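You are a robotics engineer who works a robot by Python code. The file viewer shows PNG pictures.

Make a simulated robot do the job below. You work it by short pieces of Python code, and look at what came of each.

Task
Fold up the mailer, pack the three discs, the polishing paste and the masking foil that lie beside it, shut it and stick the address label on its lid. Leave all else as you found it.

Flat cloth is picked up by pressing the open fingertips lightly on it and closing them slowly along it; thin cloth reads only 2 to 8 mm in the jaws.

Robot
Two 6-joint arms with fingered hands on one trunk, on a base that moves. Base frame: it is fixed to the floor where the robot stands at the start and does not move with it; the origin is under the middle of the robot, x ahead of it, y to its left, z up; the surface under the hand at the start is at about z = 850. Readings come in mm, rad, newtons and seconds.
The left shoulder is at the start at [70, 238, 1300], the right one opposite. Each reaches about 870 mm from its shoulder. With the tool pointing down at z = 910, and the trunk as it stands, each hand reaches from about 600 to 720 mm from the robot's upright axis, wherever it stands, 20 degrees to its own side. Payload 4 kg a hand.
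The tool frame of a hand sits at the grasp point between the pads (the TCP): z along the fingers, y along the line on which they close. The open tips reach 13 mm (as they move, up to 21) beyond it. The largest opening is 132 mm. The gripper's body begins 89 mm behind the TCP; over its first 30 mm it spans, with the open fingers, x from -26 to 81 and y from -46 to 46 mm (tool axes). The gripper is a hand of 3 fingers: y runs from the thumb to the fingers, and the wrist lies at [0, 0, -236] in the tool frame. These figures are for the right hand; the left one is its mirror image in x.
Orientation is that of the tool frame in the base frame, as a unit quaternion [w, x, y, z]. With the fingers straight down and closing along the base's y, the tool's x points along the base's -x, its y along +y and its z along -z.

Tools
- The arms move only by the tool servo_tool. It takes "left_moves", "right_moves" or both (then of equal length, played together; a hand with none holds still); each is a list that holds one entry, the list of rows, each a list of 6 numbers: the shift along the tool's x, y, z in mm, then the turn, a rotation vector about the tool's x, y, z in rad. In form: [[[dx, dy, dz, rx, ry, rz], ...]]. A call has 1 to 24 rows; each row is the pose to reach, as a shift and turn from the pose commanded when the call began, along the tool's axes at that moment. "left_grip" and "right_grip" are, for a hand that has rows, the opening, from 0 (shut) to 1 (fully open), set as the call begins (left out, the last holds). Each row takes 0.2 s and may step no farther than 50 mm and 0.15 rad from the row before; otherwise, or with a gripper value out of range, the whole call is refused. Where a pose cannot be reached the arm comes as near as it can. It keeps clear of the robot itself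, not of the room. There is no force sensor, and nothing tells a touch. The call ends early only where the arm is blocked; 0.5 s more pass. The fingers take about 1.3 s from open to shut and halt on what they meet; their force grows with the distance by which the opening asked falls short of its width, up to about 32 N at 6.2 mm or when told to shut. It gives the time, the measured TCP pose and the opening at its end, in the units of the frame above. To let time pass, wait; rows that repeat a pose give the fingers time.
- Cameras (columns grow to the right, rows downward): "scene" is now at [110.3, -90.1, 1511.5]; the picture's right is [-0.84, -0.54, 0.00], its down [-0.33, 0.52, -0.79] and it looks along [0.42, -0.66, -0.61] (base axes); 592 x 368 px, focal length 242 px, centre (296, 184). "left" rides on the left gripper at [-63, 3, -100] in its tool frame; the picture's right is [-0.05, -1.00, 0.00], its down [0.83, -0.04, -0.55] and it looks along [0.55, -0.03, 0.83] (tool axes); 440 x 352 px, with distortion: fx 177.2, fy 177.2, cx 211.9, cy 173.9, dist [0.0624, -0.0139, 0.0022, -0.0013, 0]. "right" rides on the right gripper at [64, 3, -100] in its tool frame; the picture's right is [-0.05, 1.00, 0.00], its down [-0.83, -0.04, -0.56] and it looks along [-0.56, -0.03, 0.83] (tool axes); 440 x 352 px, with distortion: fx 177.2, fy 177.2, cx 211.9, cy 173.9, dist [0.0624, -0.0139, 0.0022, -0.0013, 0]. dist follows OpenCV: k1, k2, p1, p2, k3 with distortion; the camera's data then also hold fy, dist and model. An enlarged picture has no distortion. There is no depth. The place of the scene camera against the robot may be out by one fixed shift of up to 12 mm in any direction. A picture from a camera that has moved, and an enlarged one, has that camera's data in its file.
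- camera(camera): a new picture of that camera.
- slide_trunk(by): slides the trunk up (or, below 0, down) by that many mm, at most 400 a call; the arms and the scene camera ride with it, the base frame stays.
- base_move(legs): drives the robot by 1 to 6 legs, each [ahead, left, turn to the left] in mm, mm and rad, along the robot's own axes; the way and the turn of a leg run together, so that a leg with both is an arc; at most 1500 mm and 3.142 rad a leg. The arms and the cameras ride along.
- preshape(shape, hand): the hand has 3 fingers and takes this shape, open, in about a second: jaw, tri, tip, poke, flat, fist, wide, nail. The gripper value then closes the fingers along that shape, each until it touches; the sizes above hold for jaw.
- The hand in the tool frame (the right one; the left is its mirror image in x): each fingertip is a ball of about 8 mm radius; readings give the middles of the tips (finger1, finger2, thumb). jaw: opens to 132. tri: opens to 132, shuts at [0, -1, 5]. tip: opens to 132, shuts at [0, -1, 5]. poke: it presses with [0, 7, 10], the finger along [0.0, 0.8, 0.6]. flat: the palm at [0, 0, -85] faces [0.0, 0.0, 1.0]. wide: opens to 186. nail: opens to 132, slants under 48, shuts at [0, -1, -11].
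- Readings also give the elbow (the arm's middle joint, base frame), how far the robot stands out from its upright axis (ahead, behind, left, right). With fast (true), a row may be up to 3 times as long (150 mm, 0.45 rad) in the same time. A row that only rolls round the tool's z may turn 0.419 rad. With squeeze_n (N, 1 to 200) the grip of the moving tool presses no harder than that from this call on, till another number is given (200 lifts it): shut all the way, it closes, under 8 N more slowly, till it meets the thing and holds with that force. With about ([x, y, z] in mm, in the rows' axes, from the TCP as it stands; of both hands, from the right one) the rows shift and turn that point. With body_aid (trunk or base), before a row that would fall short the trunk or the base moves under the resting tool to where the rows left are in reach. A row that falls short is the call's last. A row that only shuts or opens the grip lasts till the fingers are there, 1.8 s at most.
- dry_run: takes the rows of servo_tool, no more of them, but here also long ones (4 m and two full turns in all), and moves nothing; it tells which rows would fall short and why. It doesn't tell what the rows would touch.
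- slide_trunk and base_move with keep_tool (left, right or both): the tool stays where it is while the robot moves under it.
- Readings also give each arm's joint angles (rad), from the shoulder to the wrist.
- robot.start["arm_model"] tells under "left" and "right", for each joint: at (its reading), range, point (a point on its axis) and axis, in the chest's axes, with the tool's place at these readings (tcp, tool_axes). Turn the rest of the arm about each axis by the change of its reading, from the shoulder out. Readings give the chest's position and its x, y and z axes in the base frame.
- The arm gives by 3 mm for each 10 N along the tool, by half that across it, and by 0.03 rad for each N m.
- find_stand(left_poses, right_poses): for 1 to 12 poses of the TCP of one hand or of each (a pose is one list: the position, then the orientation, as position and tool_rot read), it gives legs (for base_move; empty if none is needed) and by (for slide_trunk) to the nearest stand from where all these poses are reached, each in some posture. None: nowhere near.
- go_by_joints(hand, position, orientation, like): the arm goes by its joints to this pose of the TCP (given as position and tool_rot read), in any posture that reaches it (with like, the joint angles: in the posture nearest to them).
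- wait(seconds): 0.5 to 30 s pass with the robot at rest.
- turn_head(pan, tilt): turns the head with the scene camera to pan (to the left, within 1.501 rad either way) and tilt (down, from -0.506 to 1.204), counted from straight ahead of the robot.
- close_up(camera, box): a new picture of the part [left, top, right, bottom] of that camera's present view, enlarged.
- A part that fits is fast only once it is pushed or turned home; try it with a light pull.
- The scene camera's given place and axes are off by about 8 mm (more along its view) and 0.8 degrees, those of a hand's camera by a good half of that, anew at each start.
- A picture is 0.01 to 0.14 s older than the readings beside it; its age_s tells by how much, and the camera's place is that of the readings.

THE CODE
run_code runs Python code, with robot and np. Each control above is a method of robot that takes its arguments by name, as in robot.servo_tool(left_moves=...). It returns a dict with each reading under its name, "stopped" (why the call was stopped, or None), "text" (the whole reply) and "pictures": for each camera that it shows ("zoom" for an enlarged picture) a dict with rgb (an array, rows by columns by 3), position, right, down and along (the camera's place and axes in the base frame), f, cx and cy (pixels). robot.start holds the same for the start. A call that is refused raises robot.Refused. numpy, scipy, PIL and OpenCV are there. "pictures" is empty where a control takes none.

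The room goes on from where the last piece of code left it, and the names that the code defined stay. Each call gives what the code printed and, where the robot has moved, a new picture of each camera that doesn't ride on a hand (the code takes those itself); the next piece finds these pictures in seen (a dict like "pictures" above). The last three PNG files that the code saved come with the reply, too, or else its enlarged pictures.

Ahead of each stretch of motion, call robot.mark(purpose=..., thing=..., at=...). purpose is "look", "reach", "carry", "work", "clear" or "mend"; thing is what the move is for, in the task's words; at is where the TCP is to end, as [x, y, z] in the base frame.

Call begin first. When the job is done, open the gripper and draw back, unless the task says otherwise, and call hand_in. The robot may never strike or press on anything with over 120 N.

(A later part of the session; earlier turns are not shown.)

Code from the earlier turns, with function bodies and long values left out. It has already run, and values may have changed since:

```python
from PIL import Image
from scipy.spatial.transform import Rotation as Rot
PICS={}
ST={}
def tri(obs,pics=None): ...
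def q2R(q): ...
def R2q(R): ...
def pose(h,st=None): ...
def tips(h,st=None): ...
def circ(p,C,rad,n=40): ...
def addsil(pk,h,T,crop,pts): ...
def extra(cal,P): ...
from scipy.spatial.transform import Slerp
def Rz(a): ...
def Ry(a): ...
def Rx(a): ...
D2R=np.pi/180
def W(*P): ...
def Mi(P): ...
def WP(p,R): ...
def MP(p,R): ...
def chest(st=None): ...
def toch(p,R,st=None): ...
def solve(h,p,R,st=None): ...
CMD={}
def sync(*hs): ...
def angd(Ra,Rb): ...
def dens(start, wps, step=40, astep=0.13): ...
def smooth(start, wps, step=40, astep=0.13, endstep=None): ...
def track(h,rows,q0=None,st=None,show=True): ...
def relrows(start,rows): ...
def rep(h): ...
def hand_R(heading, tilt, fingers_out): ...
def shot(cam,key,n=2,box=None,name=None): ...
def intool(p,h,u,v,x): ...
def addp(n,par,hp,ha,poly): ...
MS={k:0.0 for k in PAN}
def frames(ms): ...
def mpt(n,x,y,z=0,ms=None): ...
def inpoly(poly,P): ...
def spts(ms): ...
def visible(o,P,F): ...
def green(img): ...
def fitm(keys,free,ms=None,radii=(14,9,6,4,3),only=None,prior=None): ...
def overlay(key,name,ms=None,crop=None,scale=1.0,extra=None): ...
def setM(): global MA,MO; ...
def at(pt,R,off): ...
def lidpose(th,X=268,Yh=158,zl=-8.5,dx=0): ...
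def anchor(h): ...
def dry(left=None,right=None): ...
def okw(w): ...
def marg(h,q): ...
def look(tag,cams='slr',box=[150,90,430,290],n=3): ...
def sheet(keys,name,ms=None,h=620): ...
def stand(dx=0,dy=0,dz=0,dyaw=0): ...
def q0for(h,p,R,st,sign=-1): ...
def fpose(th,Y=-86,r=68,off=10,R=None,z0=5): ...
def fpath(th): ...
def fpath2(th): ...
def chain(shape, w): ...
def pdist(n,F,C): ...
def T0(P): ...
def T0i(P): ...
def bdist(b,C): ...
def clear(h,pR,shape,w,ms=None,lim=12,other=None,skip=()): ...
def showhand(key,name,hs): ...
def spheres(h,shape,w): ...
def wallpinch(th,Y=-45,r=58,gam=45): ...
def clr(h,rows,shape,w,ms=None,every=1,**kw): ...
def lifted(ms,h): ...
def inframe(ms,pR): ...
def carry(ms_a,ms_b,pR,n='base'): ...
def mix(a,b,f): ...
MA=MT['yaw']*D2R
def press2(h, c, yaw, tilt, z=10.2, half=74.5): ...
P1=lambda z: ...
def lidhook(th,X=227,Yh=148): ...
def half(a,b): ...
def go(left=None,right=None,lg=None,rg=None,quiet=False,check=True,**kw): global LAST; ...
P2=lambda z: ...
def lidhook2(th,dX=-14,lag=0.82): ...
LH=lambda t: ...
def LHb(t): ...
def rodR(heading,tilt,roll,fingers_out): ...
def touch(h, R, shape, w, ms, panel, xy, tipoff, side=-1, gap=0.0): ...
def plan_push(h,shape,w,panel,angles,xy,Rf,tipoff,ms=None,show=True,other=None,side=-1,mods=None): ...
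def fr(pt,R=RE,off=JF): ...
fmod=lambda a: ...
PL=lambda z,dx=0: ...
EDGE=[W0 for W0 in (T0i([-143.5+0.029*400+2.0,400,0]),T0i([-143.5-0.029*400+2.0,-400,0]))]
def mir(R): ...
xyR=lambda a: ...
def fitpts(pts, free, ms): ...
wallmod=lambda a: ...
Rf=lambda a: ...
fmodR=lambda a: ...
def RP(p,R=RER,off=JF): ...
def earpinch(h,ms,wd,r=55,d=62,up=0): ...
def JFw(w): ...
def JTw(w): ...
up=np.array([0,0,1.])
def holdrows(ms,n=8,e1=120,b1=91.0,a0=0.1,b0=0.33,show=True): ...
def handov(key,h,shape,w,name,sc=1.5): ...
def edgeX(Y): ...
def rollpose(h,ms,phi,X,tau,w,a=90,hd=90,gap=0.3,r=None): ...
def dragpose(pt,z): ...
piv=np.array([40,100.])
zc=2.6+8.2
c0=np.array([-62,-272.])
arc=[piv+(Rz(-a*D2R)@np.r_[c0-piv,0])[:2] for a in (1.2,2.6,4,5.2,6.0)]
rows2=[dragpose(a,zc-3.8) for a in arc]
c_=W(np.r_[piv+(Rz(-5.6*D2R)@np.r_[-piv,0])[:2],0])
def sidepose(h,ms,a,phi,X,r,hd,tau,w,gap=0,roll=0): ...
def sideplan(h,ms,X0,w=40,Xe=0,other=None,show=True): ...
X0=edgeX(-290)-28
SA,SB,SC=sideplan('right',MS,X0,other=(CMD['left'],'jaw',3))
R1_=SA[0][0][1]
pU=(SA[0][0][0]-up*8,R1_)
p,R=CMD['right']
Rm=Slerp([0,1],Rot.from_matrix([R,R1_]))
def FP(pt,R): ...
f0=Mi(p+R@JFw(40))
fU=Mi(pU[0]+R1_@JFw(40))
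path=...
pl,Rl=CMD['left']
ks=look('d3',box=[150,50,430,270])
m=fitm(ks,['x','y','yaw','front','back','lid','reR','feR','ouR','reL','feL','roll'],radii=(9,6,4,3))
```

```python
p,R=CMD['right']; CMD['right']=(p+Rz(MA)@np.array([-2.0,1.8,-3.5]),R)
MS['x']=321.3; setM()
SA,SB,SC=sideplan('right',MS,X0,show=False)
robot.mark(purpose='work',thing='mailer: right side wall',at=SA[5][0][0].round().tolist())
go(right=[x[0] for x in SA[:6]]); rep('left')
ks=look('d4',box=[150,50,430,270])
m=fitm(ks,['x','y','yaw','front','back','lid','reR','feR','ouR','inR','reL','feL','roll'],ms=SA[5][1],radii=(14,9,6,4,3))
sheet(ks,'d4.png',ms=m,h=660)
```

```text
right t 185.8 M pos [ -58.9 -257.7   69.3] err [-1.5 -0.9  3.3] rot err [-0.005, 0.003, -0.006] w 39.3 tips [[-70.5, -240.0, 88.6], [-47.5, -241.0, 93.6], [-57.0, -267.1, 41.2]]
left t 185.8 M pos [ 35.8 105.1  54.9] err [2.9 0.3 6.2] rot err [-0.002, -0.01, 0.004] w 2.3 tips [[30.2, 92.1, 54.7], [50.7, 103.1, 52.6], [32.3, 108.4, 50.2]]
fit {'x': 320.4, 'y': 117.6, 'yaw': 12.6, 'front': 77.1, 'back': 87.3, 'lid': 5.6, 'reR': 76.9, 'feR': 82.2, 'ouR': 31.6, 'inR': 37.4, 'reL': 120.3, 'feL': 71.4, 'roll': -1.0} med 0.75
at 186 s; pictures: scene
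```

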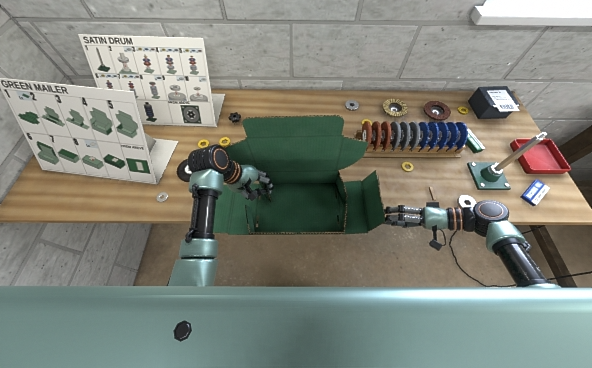

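View /workdir/runs/start0/d4.png

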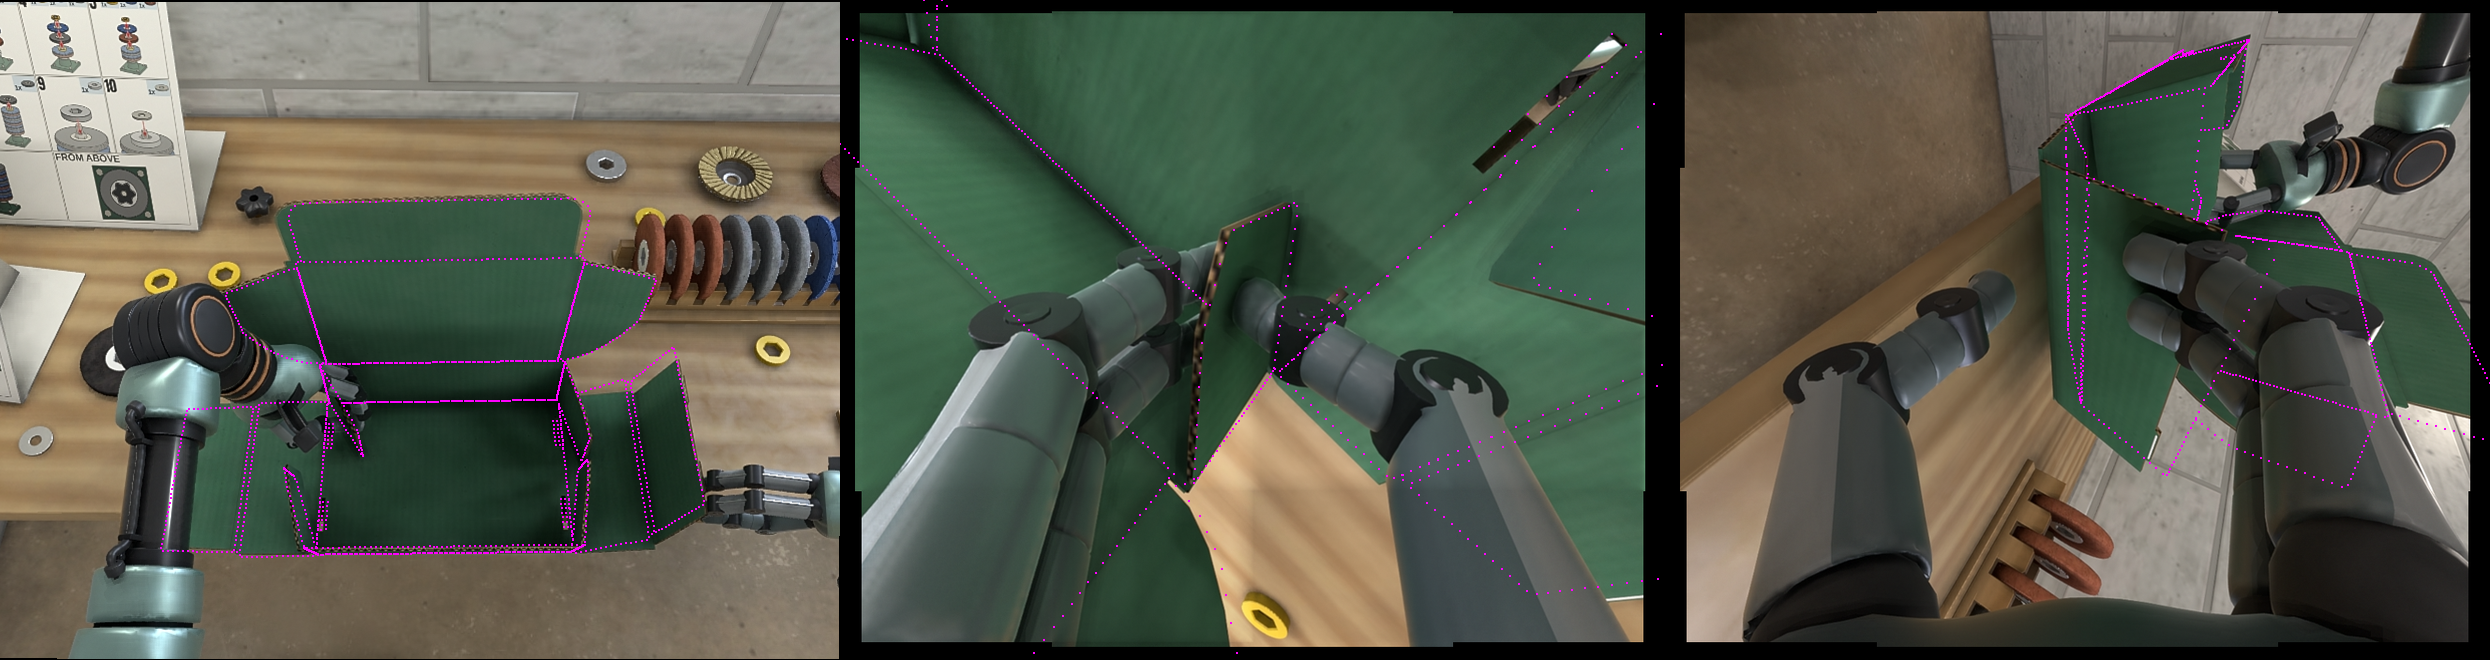

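```python
m.update(ouR=18,riR=25,inR=22,roll=-2.5,z=856,back=88)
fr_=['x','y','z','yaw','front','back','lid','reR','feR','ouR','riR','inR','reL','feL','roll','pitch']
m=fitm(ks,fr_,ms=m,radii=(20,14,9,6,4,3))
sheet(ks,'d4.png',ms=m,h=660)
```

```text
fit {'x': 318.2, 'y': 117.6, 'z': 856.7, 'yaw': 11.7, 'front': 75.7, 'back': 87.9, 'lid': 5.2, 'reR': 77.2, 'feR': 79.2, 'ouR': 8.1, 'riR': 22.0, 'inR': 41.0, 'reL': 121.9, 'feL': 75.8, 'roll': -3.0, 'pitch': 0.3} med 0.63
at 186 s; pictures: none, as the robot has not moved
```

View /workdir/runs/start0/d4.png

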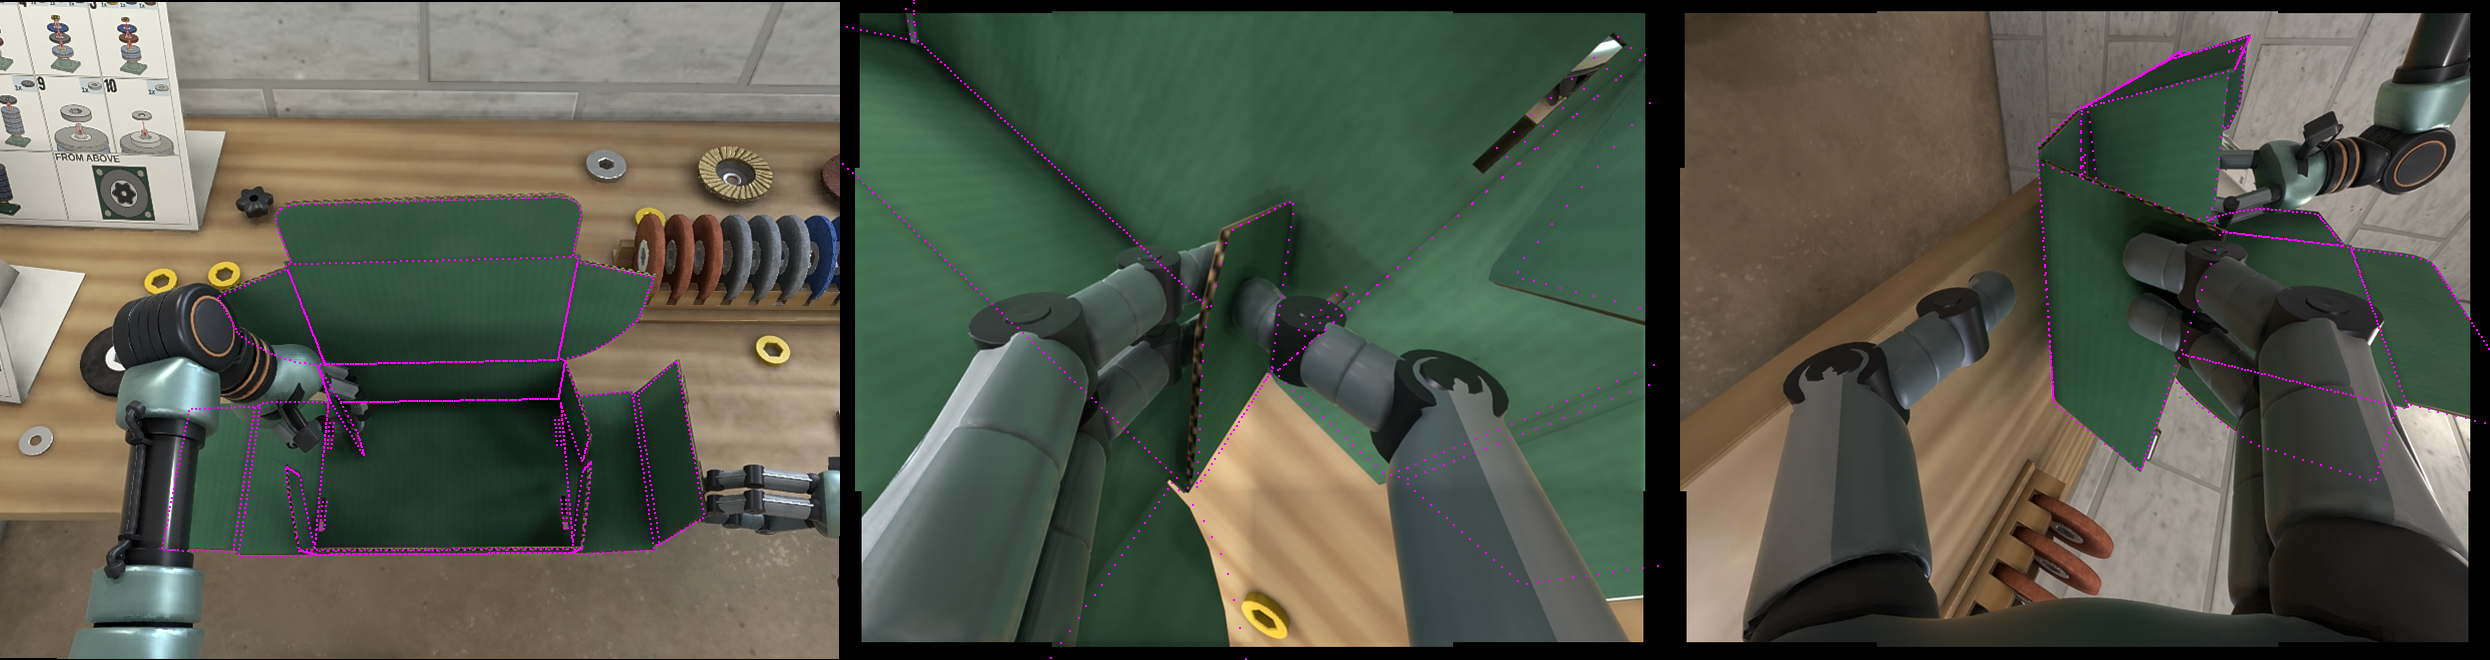

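```python
Mroll=dict(m)
MS.update(x=320.5,y=117.5,yaw=11.5,back=92.3,lid=3.5,reL=120,reR=76,feR=81,front=75,roll=0,pitch=0,z=851.7); setM()
ex=Rz(MA)@[1,0,0]; ey=Rz(MA)@[0,1,0]
HOLD=CMD['left']; hold0=(HOLD[0]+up*2.5,HOLD[1])
def leanL(b):
    mb_=dict(MS); mb_['back']=b; return carry(MS,mb_,hold0,'reL')
rowsLu=[hold0]+[leanL(b) for b in (88,83,79,77)]
def FR(X,Y,z,hd,tau,roll=0): return FP((X,Y,z),Rz(MA)@hand_R(hd,tau,False)@Rz(-roll*D2R))
print(Mi(CMD['right'][0]+CMD['right'][1]@JFw(40)))
arcR=[FR(-50,-226,93,81,63,5),FR(-40,-208,100,82,62,4),FR(-28,-188,109,84,60,2),FR(-17,-168,117,85,57,1),FR(-8,-148,122,86,54),FR(-2,-128,125,87,50)]
rowsRu=[CMD['right']]*2+arcR
track('left',rowsLu); track('right',rowsRu)
mb_=dict(MS); mb_['back']=77; print(clear('left',rowsLu[-1],'jaw',3,mb_,lim=20,skip=('reL',)))
print([Mi(x[0]).round() for x in rowsLu])
```

```text
[ -58.25 -239.9    89.4 ]
left rows 5 err 0.0 min margin 0.02 at 0 [ 0.07 -0.12  0.    1.67  0.34 -1.58 -0.99] max step 0.08 end [ 0.3  -0.09  0.    1.42  0.37 -1.79 -0.85]
right rows 8 err 0.0 min margin 0.43 at 7 [ 0.02  0.32  0.    1.67  1.19 -1.58 -1.42] max step 0.14 end [ 0.02  0.32  0.    1.67  1.19 -1.58 -1.42]
[(6.5, 'blk', 'duL'), (14.4, 'f2m', 'lid')]
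[array([ 34., 104.,  51.]), array([ 38., 104.,  55.]), array([ 43., 104.,  60.]), array([ 47., 104.,  63.]), array([ 49., 104.,  64.])]
at 186 s; pictures: none, as the robot has not moved
```

```python
robot.mark(purpose='work',thing='mailer: right side wall',at=arcR[3][0].round().tolist())
go(left=rowsLu,right=[CMD['right']]*3+arcR[:4])
ks=look('d5',box=[150,50,430,270])
m=dict(MS); m.update(back=77,ouR=62,riR=15,inR=25)
m=fitm(ks,fr_,ms=m,radii=(24,18,12,9,6,4,3))
sheet(ks,'d5.png',ms=m,h=660)
```

```text
left t 187.8 M pos [ 50.4 106.3  63.8] err [ 1.2  1.8 -0.4] rot err [0.004, 0.001, 0.006] w 1.3 tips [[44.2, 93.1, 64.7], [63.1, 107.1, 58.4], [45.2, 110.9, 58.6]]
right t 187.8 M pos [ -16.9 -189.2   98.4] err [ 1.3 -1.9  2.8] rot err [0.001, 0.001, -0.003] w 39.2 tips [[-27.7, -169.5, 117.9], [-3.9, -170.6, 119.4], [-17.4, -201.4, 71.4]]
fit {'x': 326.3, 'y': 128.6, 'z': 851.0, 'yaw': 10.6, 'front': 71.0, 'back': 81.2, 'lid': 6.9, 'reR': 62.4, 'feR': 440.8, 'ouR': 51.0, 'riR': -17.2, 'inR': 49.9, 'reL': 129.9, 'feL': 76.8, 'roll': -3.8, 'pitch': -0.8} med 0.90
at 188 s; pictures: scene
```

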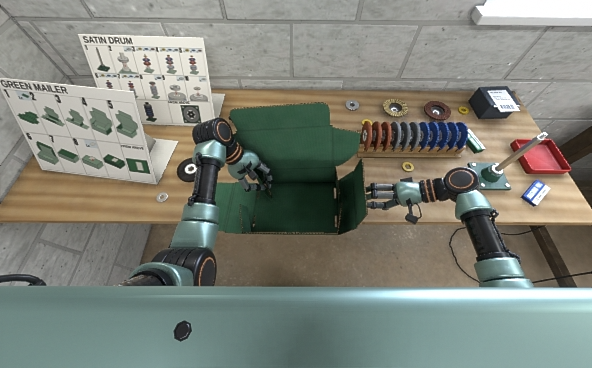

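View /workdir/runs/start0/d5.png

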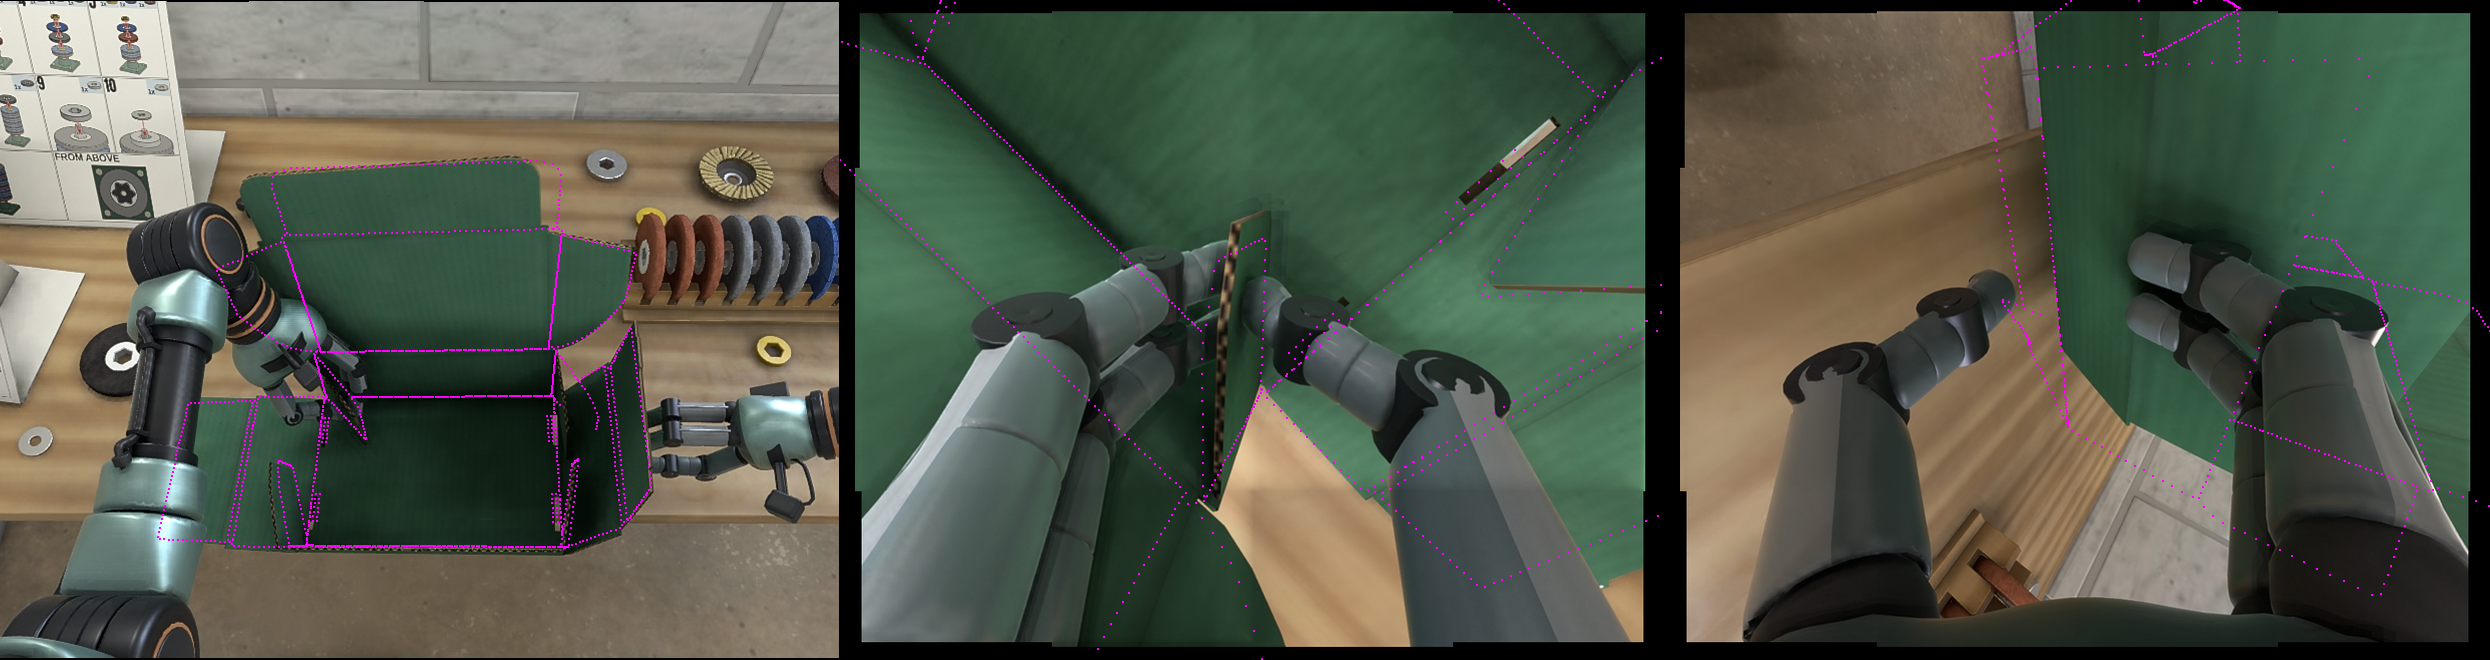

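```python
best=None
for roll in (-7,-9,-11):
    m=dict(MS); m.update(back=80,ouR=35,riR=15,inR=30,roll=roll,z=851.7-133*np.sin(roll*D2R),ouL=-roll,reR=80,feR=81,lid=5,y=122)
    m=fitm(ks,fr_+['ouL'],ms=m,radii=(20,14,9,6,4,3))
    if roll==-9: mkeep=m
sheet(ks,'d5.png',ms=mkeep,h=660)
```

```text
fit {'x': 318.4, 'y': 125.5, 'z': 872.7, 'yaw': 8.8, 'front': 71.7, 'back': 89.1, 'lid': 0.8, 'reR': 86.0, 'feR': 81.9, 'ouR': 25.9, 'riR': 1.0, 'inR': 68.8, 'reL': 131.2, 'feL': 78.4, 'roll': -8.9, 'pitch': -0.9, 'ouL': 8.4} med 0.92
fit {'x': 318.6, 'y': 125.7, 'z': 871.6, 'yaw': 8.9, 'front': 71.5, 'back': 89.0, 'lid': 0.9, 'reR': 86.4, 'feR': 81.6, 'ouR': 26.8, 'riR': -0.5, 'inR': 68.9, 'reL': 126.8, 'feL': 77.7, 'roll': -8.7, 'pitch': -1.1, 'ouL': 8.4} med 0.81
fit {'x': 318.2, 'y': 126.0, 'z': 870.2, 'yaw': 8.8, 'front': 73.4, 'back': 87.8, 'lid': 1.0, 'reR': 86.0, 'feR': 81.1, 'ouR': 53.8, 'riR': -63.6, 'inR': 89.2, 'reL': 126.1, 'feL': 78.7, 'roll': -8.8, 'pitch': -0.1, 'ouL': 9.3} med 0.63
at 188 s; pictures: none, as the robot has not moved
```

View /workdir/runs/start0/d5.png

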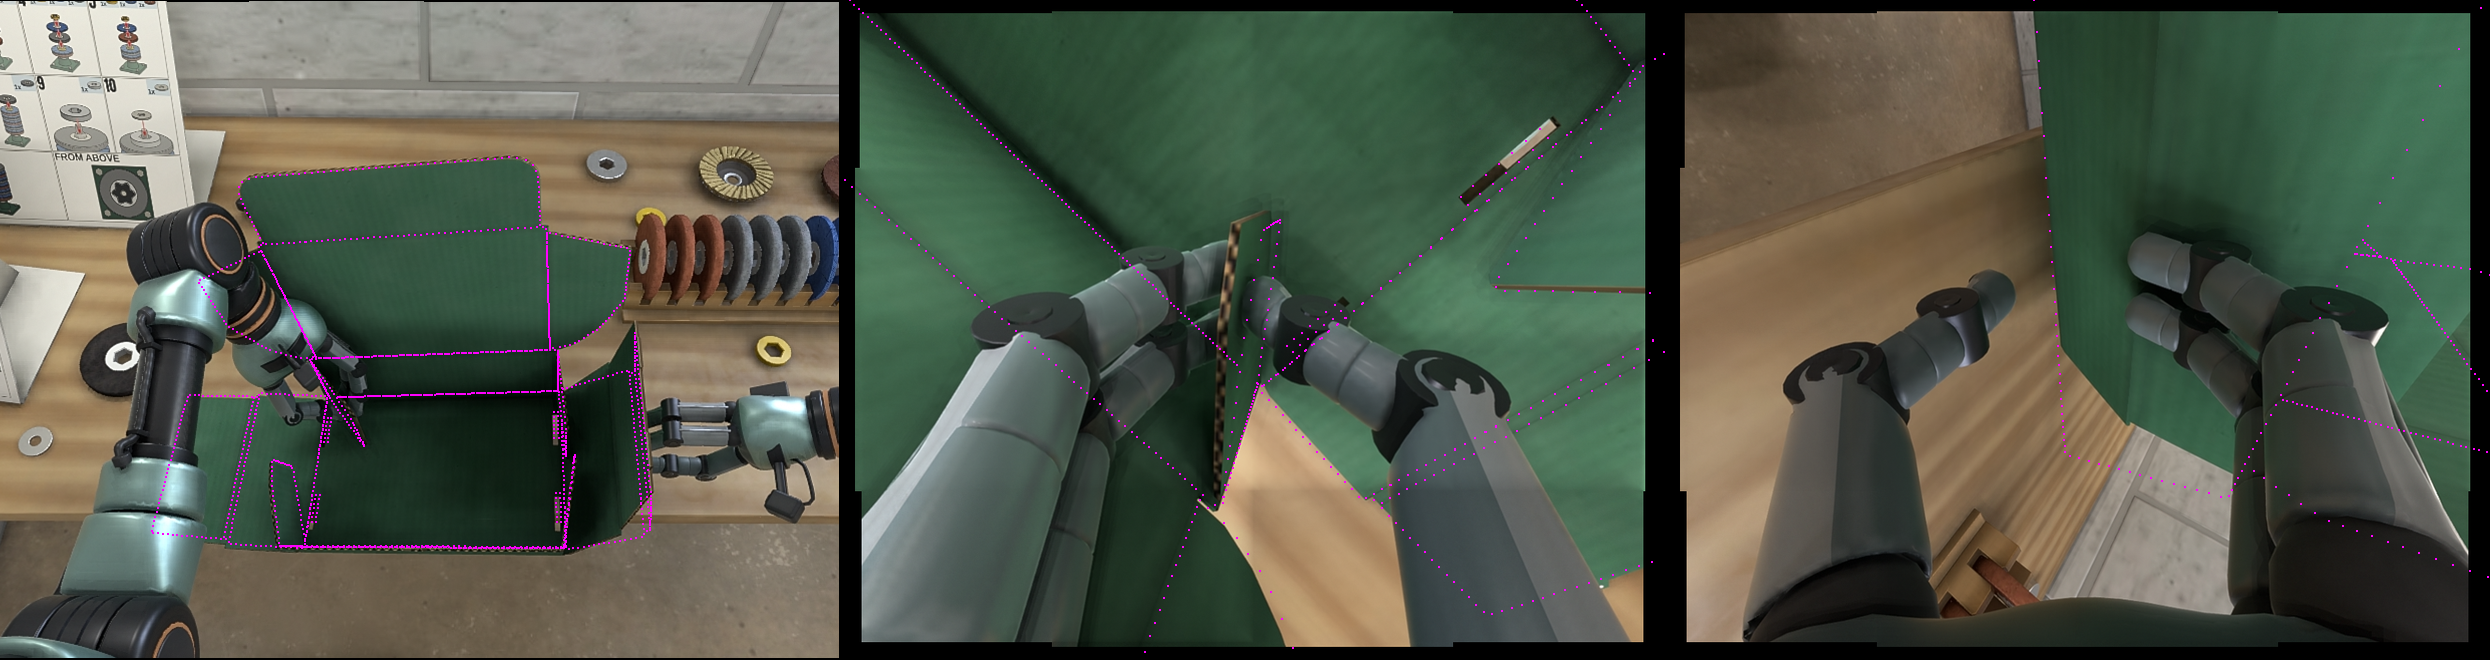

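```python
m=dict(mkeep); m.update(ouR=48,riR=12,inR=20,x=318.3,y=126,z=871,back=88)
m=fitm(ks,[k for k in fr_ if k!='riR']+['ouL'],ms=m,radii=(14,9,6,4,3))
sheet(ks,'d5.png',ms=m,h=660); Md5=dict(m)
Rp,tp=frames(m)['reL']; print('tips on ear',((tips('left')-tp)@Rp).round(1))
Rp,tp=frames(m)['inR']; print('right tips on inner',((tips('right')-tp)@Rp).round(1))
for n_,xy in [('base',(-90,133.5)),('base',(90,133.5)),('base',(-90,-133.5)),('base',(90,-133.5)),('ouR',(0,-213)),('inR',(0,-296))]: print(n_,xy,Mi(mpt(n_,*xy,ms=m)).round(1))
```

```text
fit {'x': 318.7, 'y': 126.2, 'z': 869.8, 'yaw': 8.8, 'front': 72.3, 'back': 87.9, 'lid': 1.6, 'reR': 88.6, 'feR': 81.0, 'ouR': 50.3, 'inR': 17.8, 'reL': 129.6, 'feL': 79.0, 'roll': -8.7, 'pitch': -0.7, 'ouL': 9.2} med 0.83
tips on ear [[146.1 205.    7.2]
 [143.  180.9   6.9]
 [142.8 192.9  -6.8]]
right tips on inner [[ -20.4 -222.8   -4.7]
 [   3.4 -224.5   -4.7]
 [  -8.1 -177.1  -37. ]]
base (-90, 133.5) [-84.  144.9   0.6]
base (90, 133.5) [ 95.8 136.5  -1.6]
base (-90, -133.5) [ -95.9 -118.7   41.2]
base (90, -133.5) [  83.9 -127.2   39. ]
ouR (0, -213) [  -7.1 -163.8  108.3]
inR (0, -296) [  -6.2 -167.3  190.9]
at 188 s; pictures: none, as the robot has not moved
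```

View /workdir/runs/start0/d5.png

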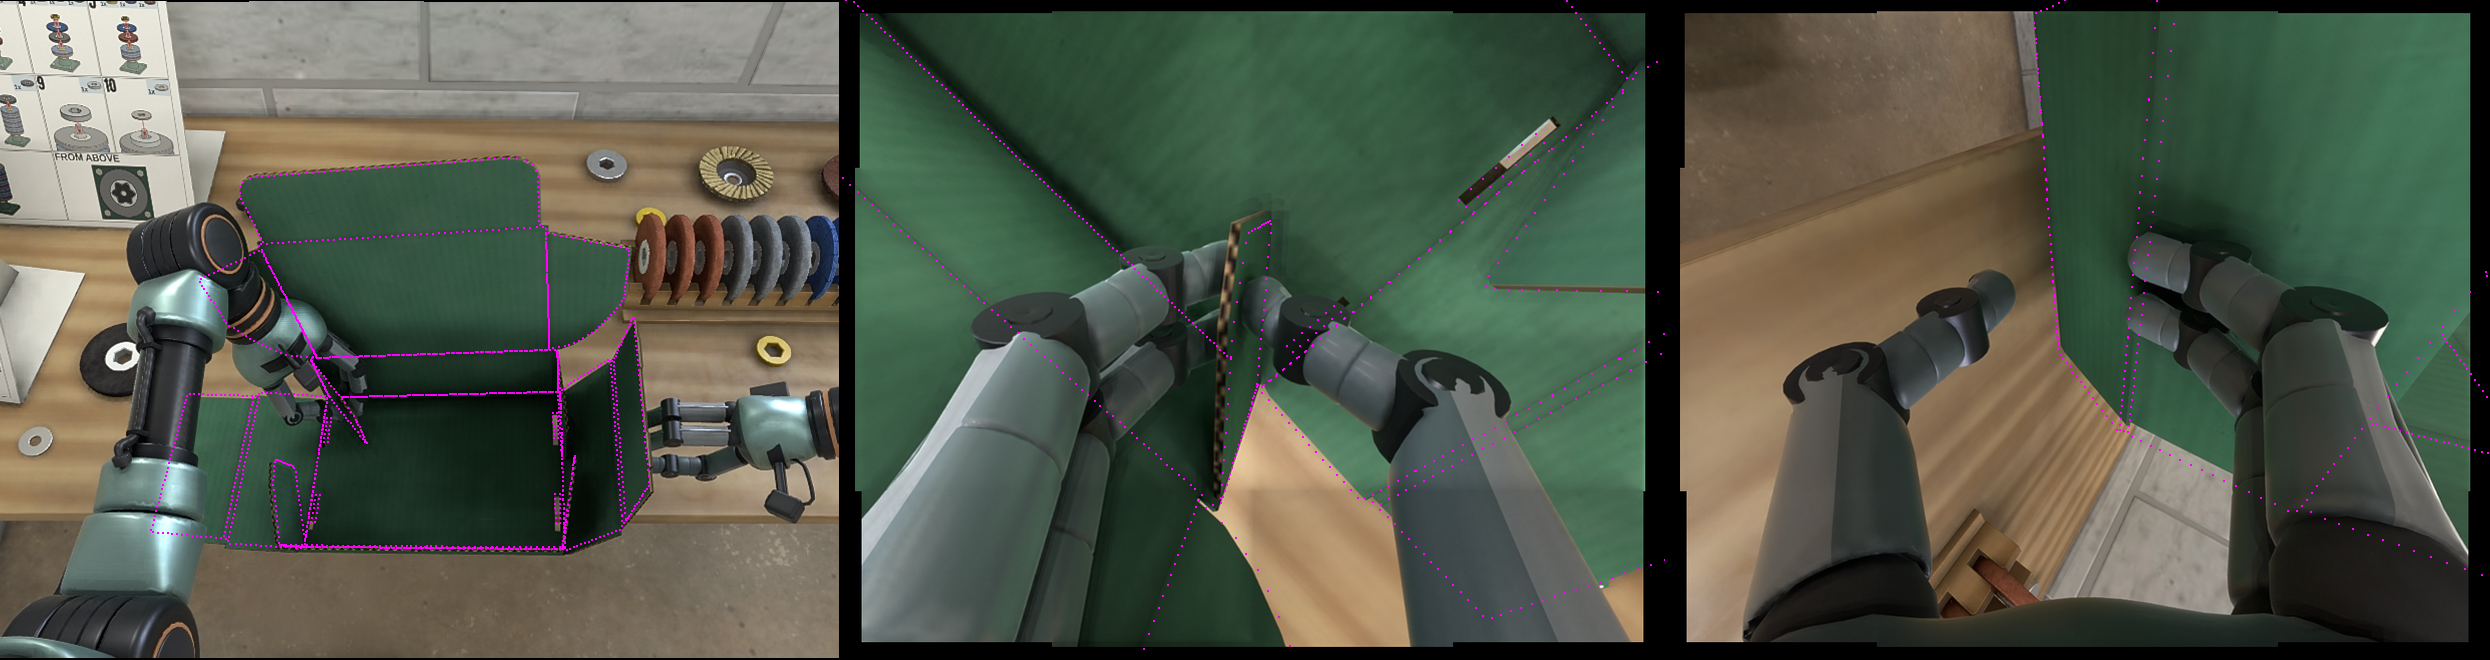

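```python
lc=(mpt('base',-90,133.5,ms=Md5)+mpt('base',90,133.5,ms=Md5))/2
MF=dict(Md5); yw=9.2; c_=lc-133.5*(Rz(yw*D2R)@[0,1,0])
MF.update(x=c_[0],y=c_[1],z=851.7,yaw=yw,roll=0,pitch=0,ouL=0,back=92.3,reL=124,ouR=63,riR=12,inR=18,reR=88)
# pinch point in tool and in ear
Rp,tp=frames(Md5)['reL']; pin=Rp@np.array([143.6,193,0])+tp; pl,Rl=pose('left'); offp=Rl.T@(pin-pl); print(offp)
Rt=Rz(1.5*D2R)@HOLD[1]
tgt=mpt('reL',143.6,193,0,ms=MF)-Rt@offp
print(Mi(tgt),Mi(HOLD[0]),Mi(CMD['left'][0]))
endL=(tgt-up*4,Rt)
rowsLd=dens(CMD['left'],[endL],step=4,astep=0.05)
track('left',rowsLd); print(len(rowsLd))
robot.mark(purpose='mend',thing='mailer: back wall',at=endL[0].round().tolist())
go(left=rowsLd)
ks=look('d6',box=[150,50,430,270])
m=fitm(ks,[k for k in fr_ if k!='riR']+['ouL'],ms=MF,radii=(20,14,9,6,4,3))
sheet(ks,'d6.png',ms=m,h=660)
```

```text
[-0.09 -1.24  3.82]
[ 40.97 102.91  57.13] [ 34.14 104.48  48.73] [ 49.19 104.48  64.22]
left rows 6 err 0.0 min margin 0.01 at 5 [ 0.08 -0.13  0.    1.66  0.32 -1.57 -0.96] max step 0.04 end [ 0.08 -0.13  0.    1.66  0.32 -1.57 -0.96]
6
left t 189.4 M pos [ 42.1 103.9  57. ] err [1.1 1.  3.9] rot err [0.005, 0.005, 0.001] w 1.7 tips [[36.0, 90.6, 57.7], [55.7, 105.0, 55.1], [38.3, 108.4, 50.6]]
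fit {'x': 317.7, 'y': 125.5, 'z': 861.9, 'yaw': 8.8, 'front': 73.7, 'back': 93.5, 'lid': 1.8, 'reR': 92.6, 'feR': 78.9, 'ouR': 57.5, 'inR': 12.6, 'reL': 129.9, 'feL': 77.3, 'roll': -5.2, 'pitch': 0.0, 'ouL': 5.3} med 0.64
at 189 s; pictures: scene
```

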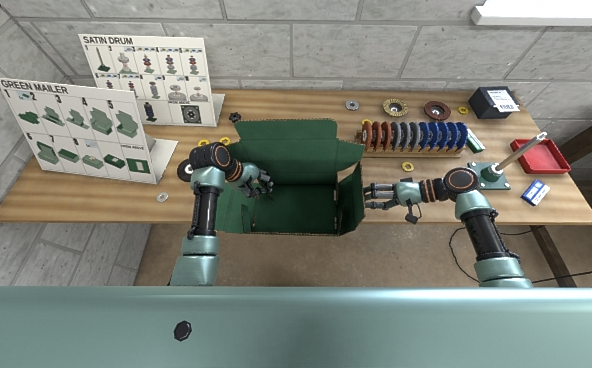

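View /workdir/runs/start0/d6.png

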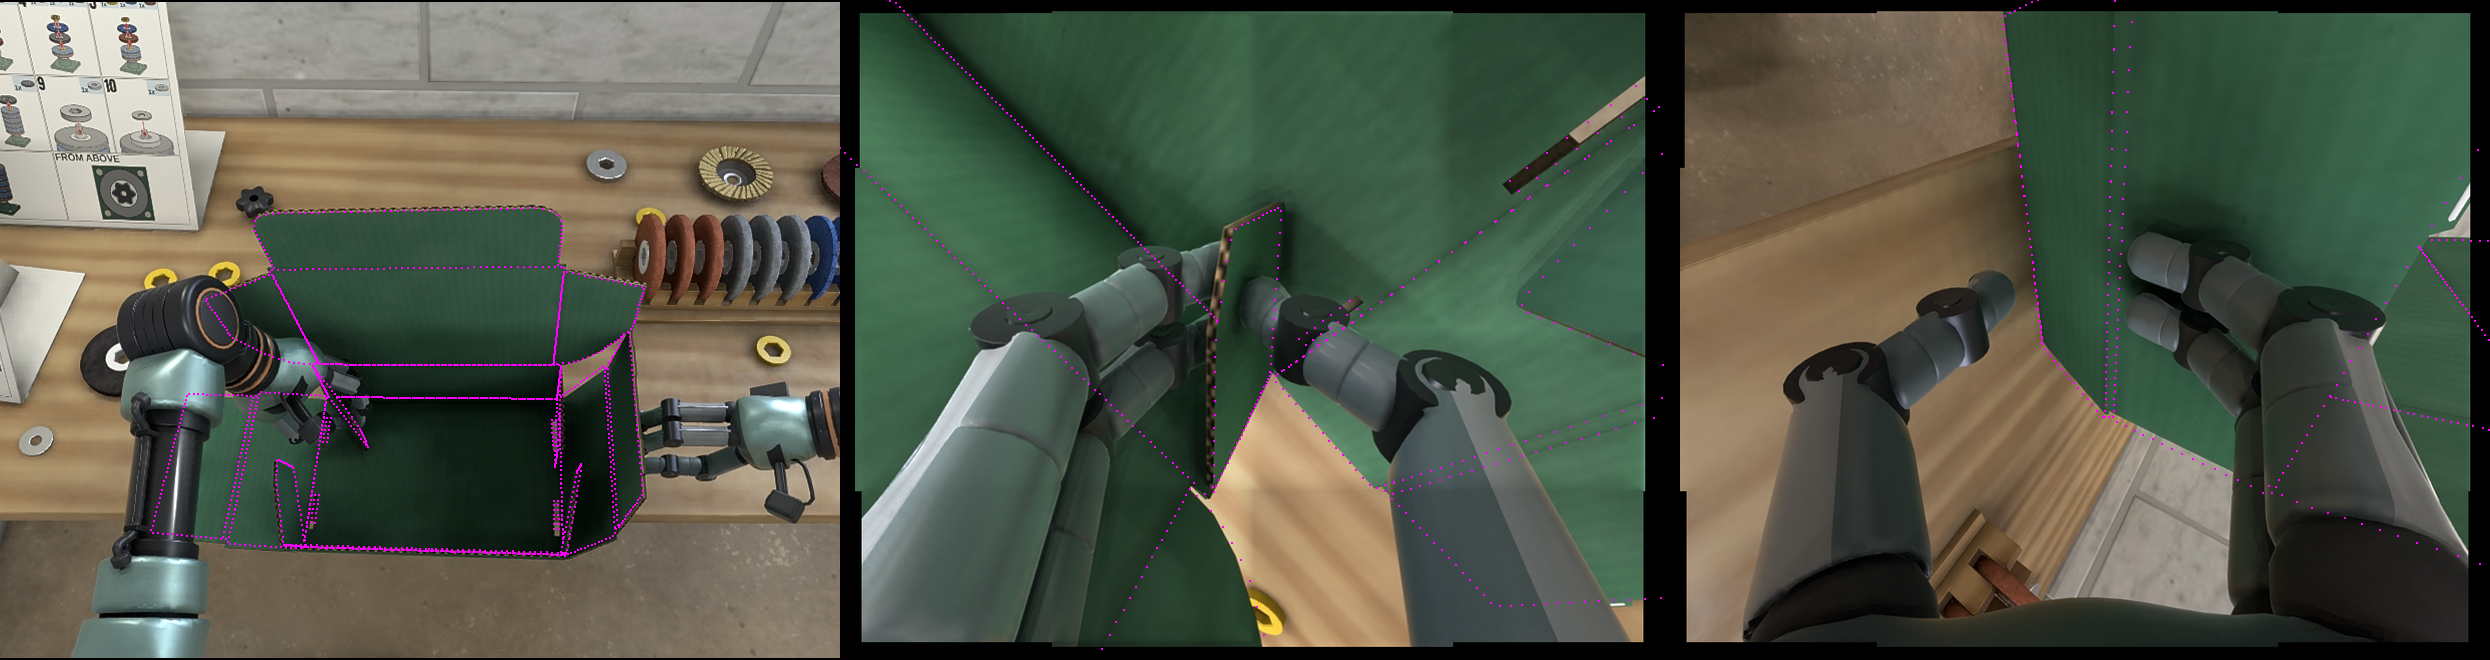

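```python
Md6=dict(m)
lc=(mpt('base',-90,133.5,ms=m)+mpt('base',90,133.5,ms=m))/2; yw=m['yaw']; c_=lc-133.5*(Rz(yw*D2R)@[0,1,0])
MS.update(m); MS.update(x=c_[0],y=c_[1],z=851.7,roll=0,pitch=0,ouL=0); setM(); ex=Rz(MA)@[1,0,0]; ey=Rz(MA)@[0,1,0]
print({k:round(float(v),1) for k,v in MS.items()}); print(Mi(chest()[0]).round())
f0=Mi(CMD['right'][0]+CMD['right'][1]@JFw(40)); print(f0)
arcR=[FR(f0[0]+1,f0[1]+1,f0[2]-8,87,57),FR(-4,-168,103,87,56),FR(-2,-156,106,87,55),FR(0,-143,110,88,53)]
pl,Rl=CMD['left']
robot.mark(purpose='work',thing='mailer: right side wall',at=arcR[-1][0].round().tolist())
go(left=[(pl-up*1.5-ey*0.5,Rl),(pl-up*3-ey*1,Rl)],right=arcR)
ks=look('d7',box=[150,50,430,270])
m=dict(MS); m.update(ouR=78,feR=85)
m=fitm(ks,[k for k in fr_ if k!='riR']+['ouL'],ms=m,radii=(20,14,9,6,4,3))
sheet(ks,'d7.png',ms=m,h=660)
```

```text
{'base': 0.0, 'front': 73.7, 'back': 93.5, 'lid': 1.8, 'tuck': 0.0, 'feL': 77.3, 'reL': 129.9, 'duL': 7.5, 'ouL': 0.0, 'riL': 0.0, 'inL': 0.0, 'feR': 78.9, 'reR': 92.6, 'duR': 0.0, 'ouR': 57.5, 'riR': 12.0, 'inR': 12.6, 'x': 317.8, 'y': 124.9, 'yaw': 8.8, 'z': 851.7, 'pitch': 0.0, 'roll': 0.0}
[-436.  -27.  551.]
[  -7.52 -176.38  117.  ]
left t 190.7 M pos [39.2 96.6 58.1] err [1.6 0.6 8. ] rot err [0.002, -0.001, 0.003] w 2.8 tips [[34.8, 81.8, 57.8], [52.8, 97.8, 56.9], [35.8, 100.9, 53.1]]
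right t 190.7 M pos [   1.3 -166.7   90.3] err [ 2.  -2.9  0.3] rot err [0.008, 0.005, -0.008] w 39.0 tips [[-9.4, -145.4, 108.0], [13.8, -147.1, 108.7], [0.7, -180.5, 64.1]]
fit {'x': 321.2, 'y': 128.4, 'z': 850.6, 'yaw': 9.6, 'front': 72.9, 'back': 89.0, 'lid': 4.7, 'reR': 76.5, 'feR': 76.5, 'ouR': 81.4, 'inR': 3.5, 'reL': 132.9, 'feL': 75.8, 'roll': -3.9, 'pitch': 0.4, 'ouL': 8.2} med 0.55
at 191 s; pictures: scene
```

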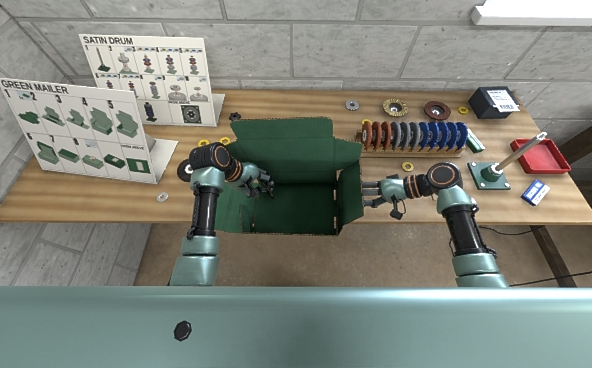

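View /workdir/runs/start0/d7.png

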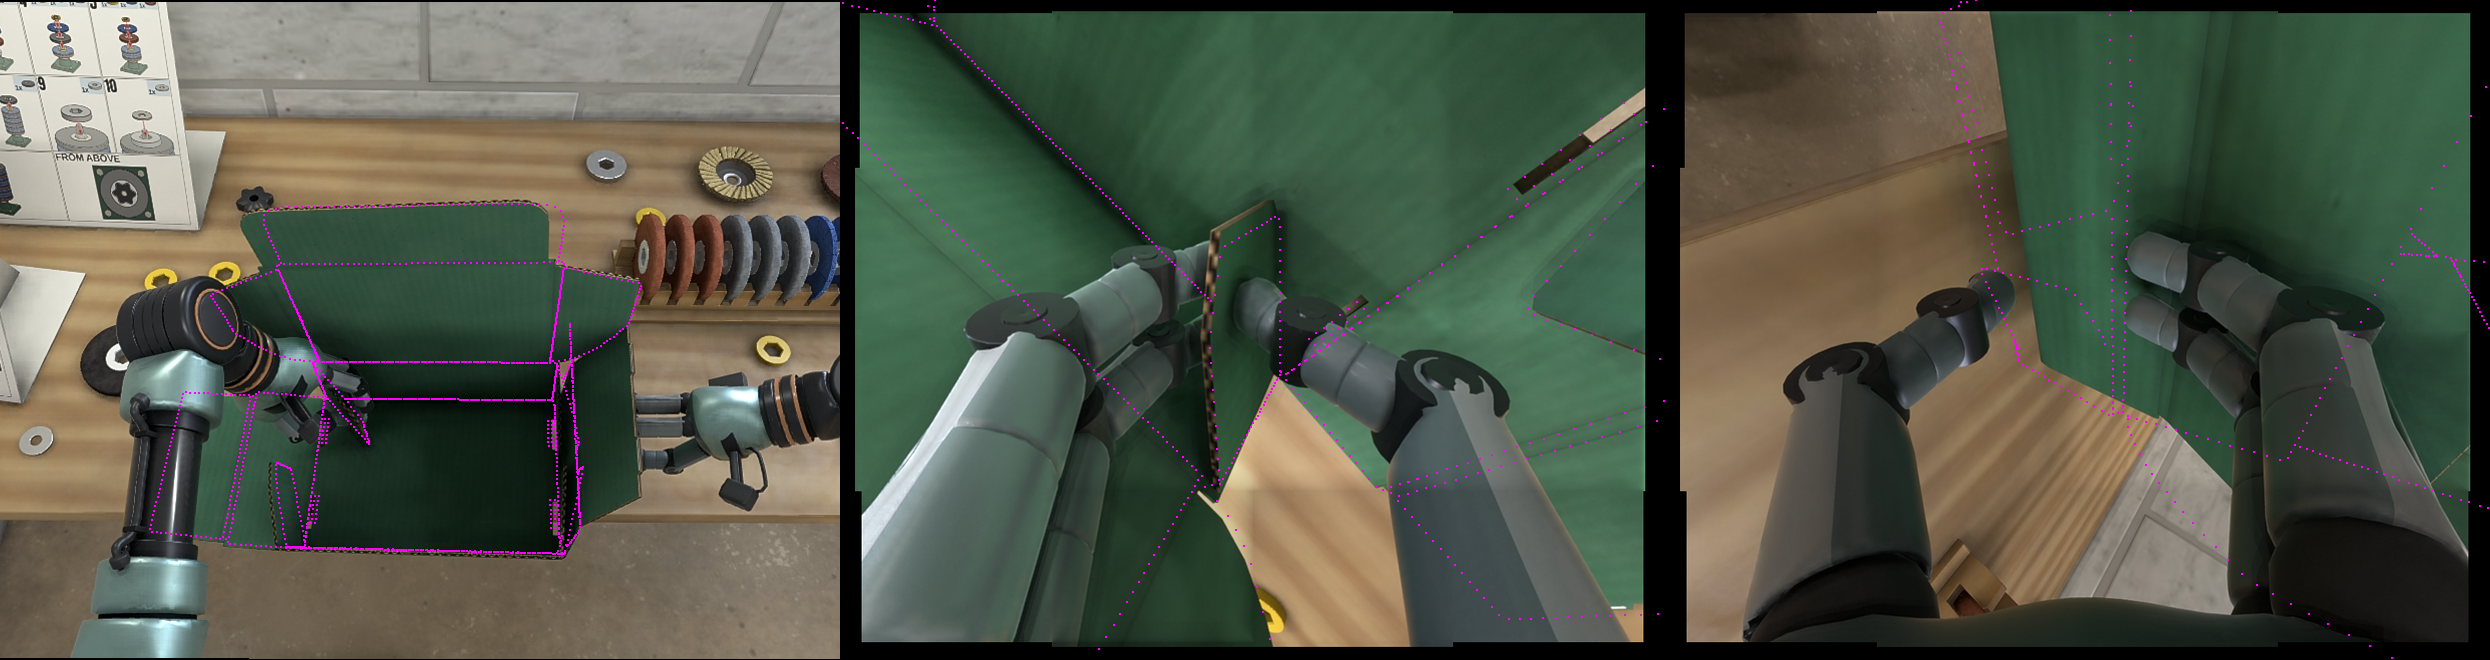

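```python
m=dict(Md6); m.update(ouR=80,riR=0,inR=-15,feR=86,reR=90,roll=-6.5,z=865,ouL=6.5,y=128,back=92)
m=fitm(ks,[k for k in fr_ if k!='riR']+['ouL','duR'],ms=m,radii=(20,14,9,6,4,3))
sheet(ks,'d7.png',ms=m,h=660); Md7=dict(m)
shot('scene','Sz',6,box=[310,130,400,240]); Image.fromarray(PICS['Sz']['rgb']).resize((1080,1320),Image.LANCZOS).save('z.png')
F=frames(m); Rp,tp=F['duR']
for r_ in (0,20,40,60,77):
    P=mpt('inR',86.5-2.5*r_/77,-219-r_,ms=m); print(r_,((P-tp)@Rp).round(1))
Rp,tp=F['inR']; print('right tips on inner',((tips('right')-tp)@Rp).round(1))
Rp,tp=F['reL']; print('tips on ear',((tips('left')-tp)@Rp).round(1))
```

```text
fit {'x': 316.1, 'y': 126.4, 'z': 866.3, 'yaw': 8.2, 'front': 72.3, 'back': 93.2, 'lid': 2.0, 'reR': 82.9, 'feR': 70.1, 'ouR': 82.1, 'inR': -28.5, 'reL': 134.3, 'feL': 78.9, 'roll': -7.3, 'pitch': 0.2, 'ouL': 8.1, 'duR': 0.4} med 0.62
0 [ 174.7 -145.2   -1.5]
20 [ 190.8 -157.1   -2.4]
40 [ 206.9 -168.9   -3.3]
60 [ 223.  -180.8   -4.2]
77 [ 236.7 -190.8   -4.9]
right tips on inner [[  -6.  -216.4  -17.2]
 [  17.1 -217.6  -18.2]
 [   4.3 -195.   -69.2]]
tips on ear [[144.2 207.3   4.3]
 [144.4 183.2   5.2]
 [141.9 193.2  -9.2]]
at 191 s; pictures: z.png
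```

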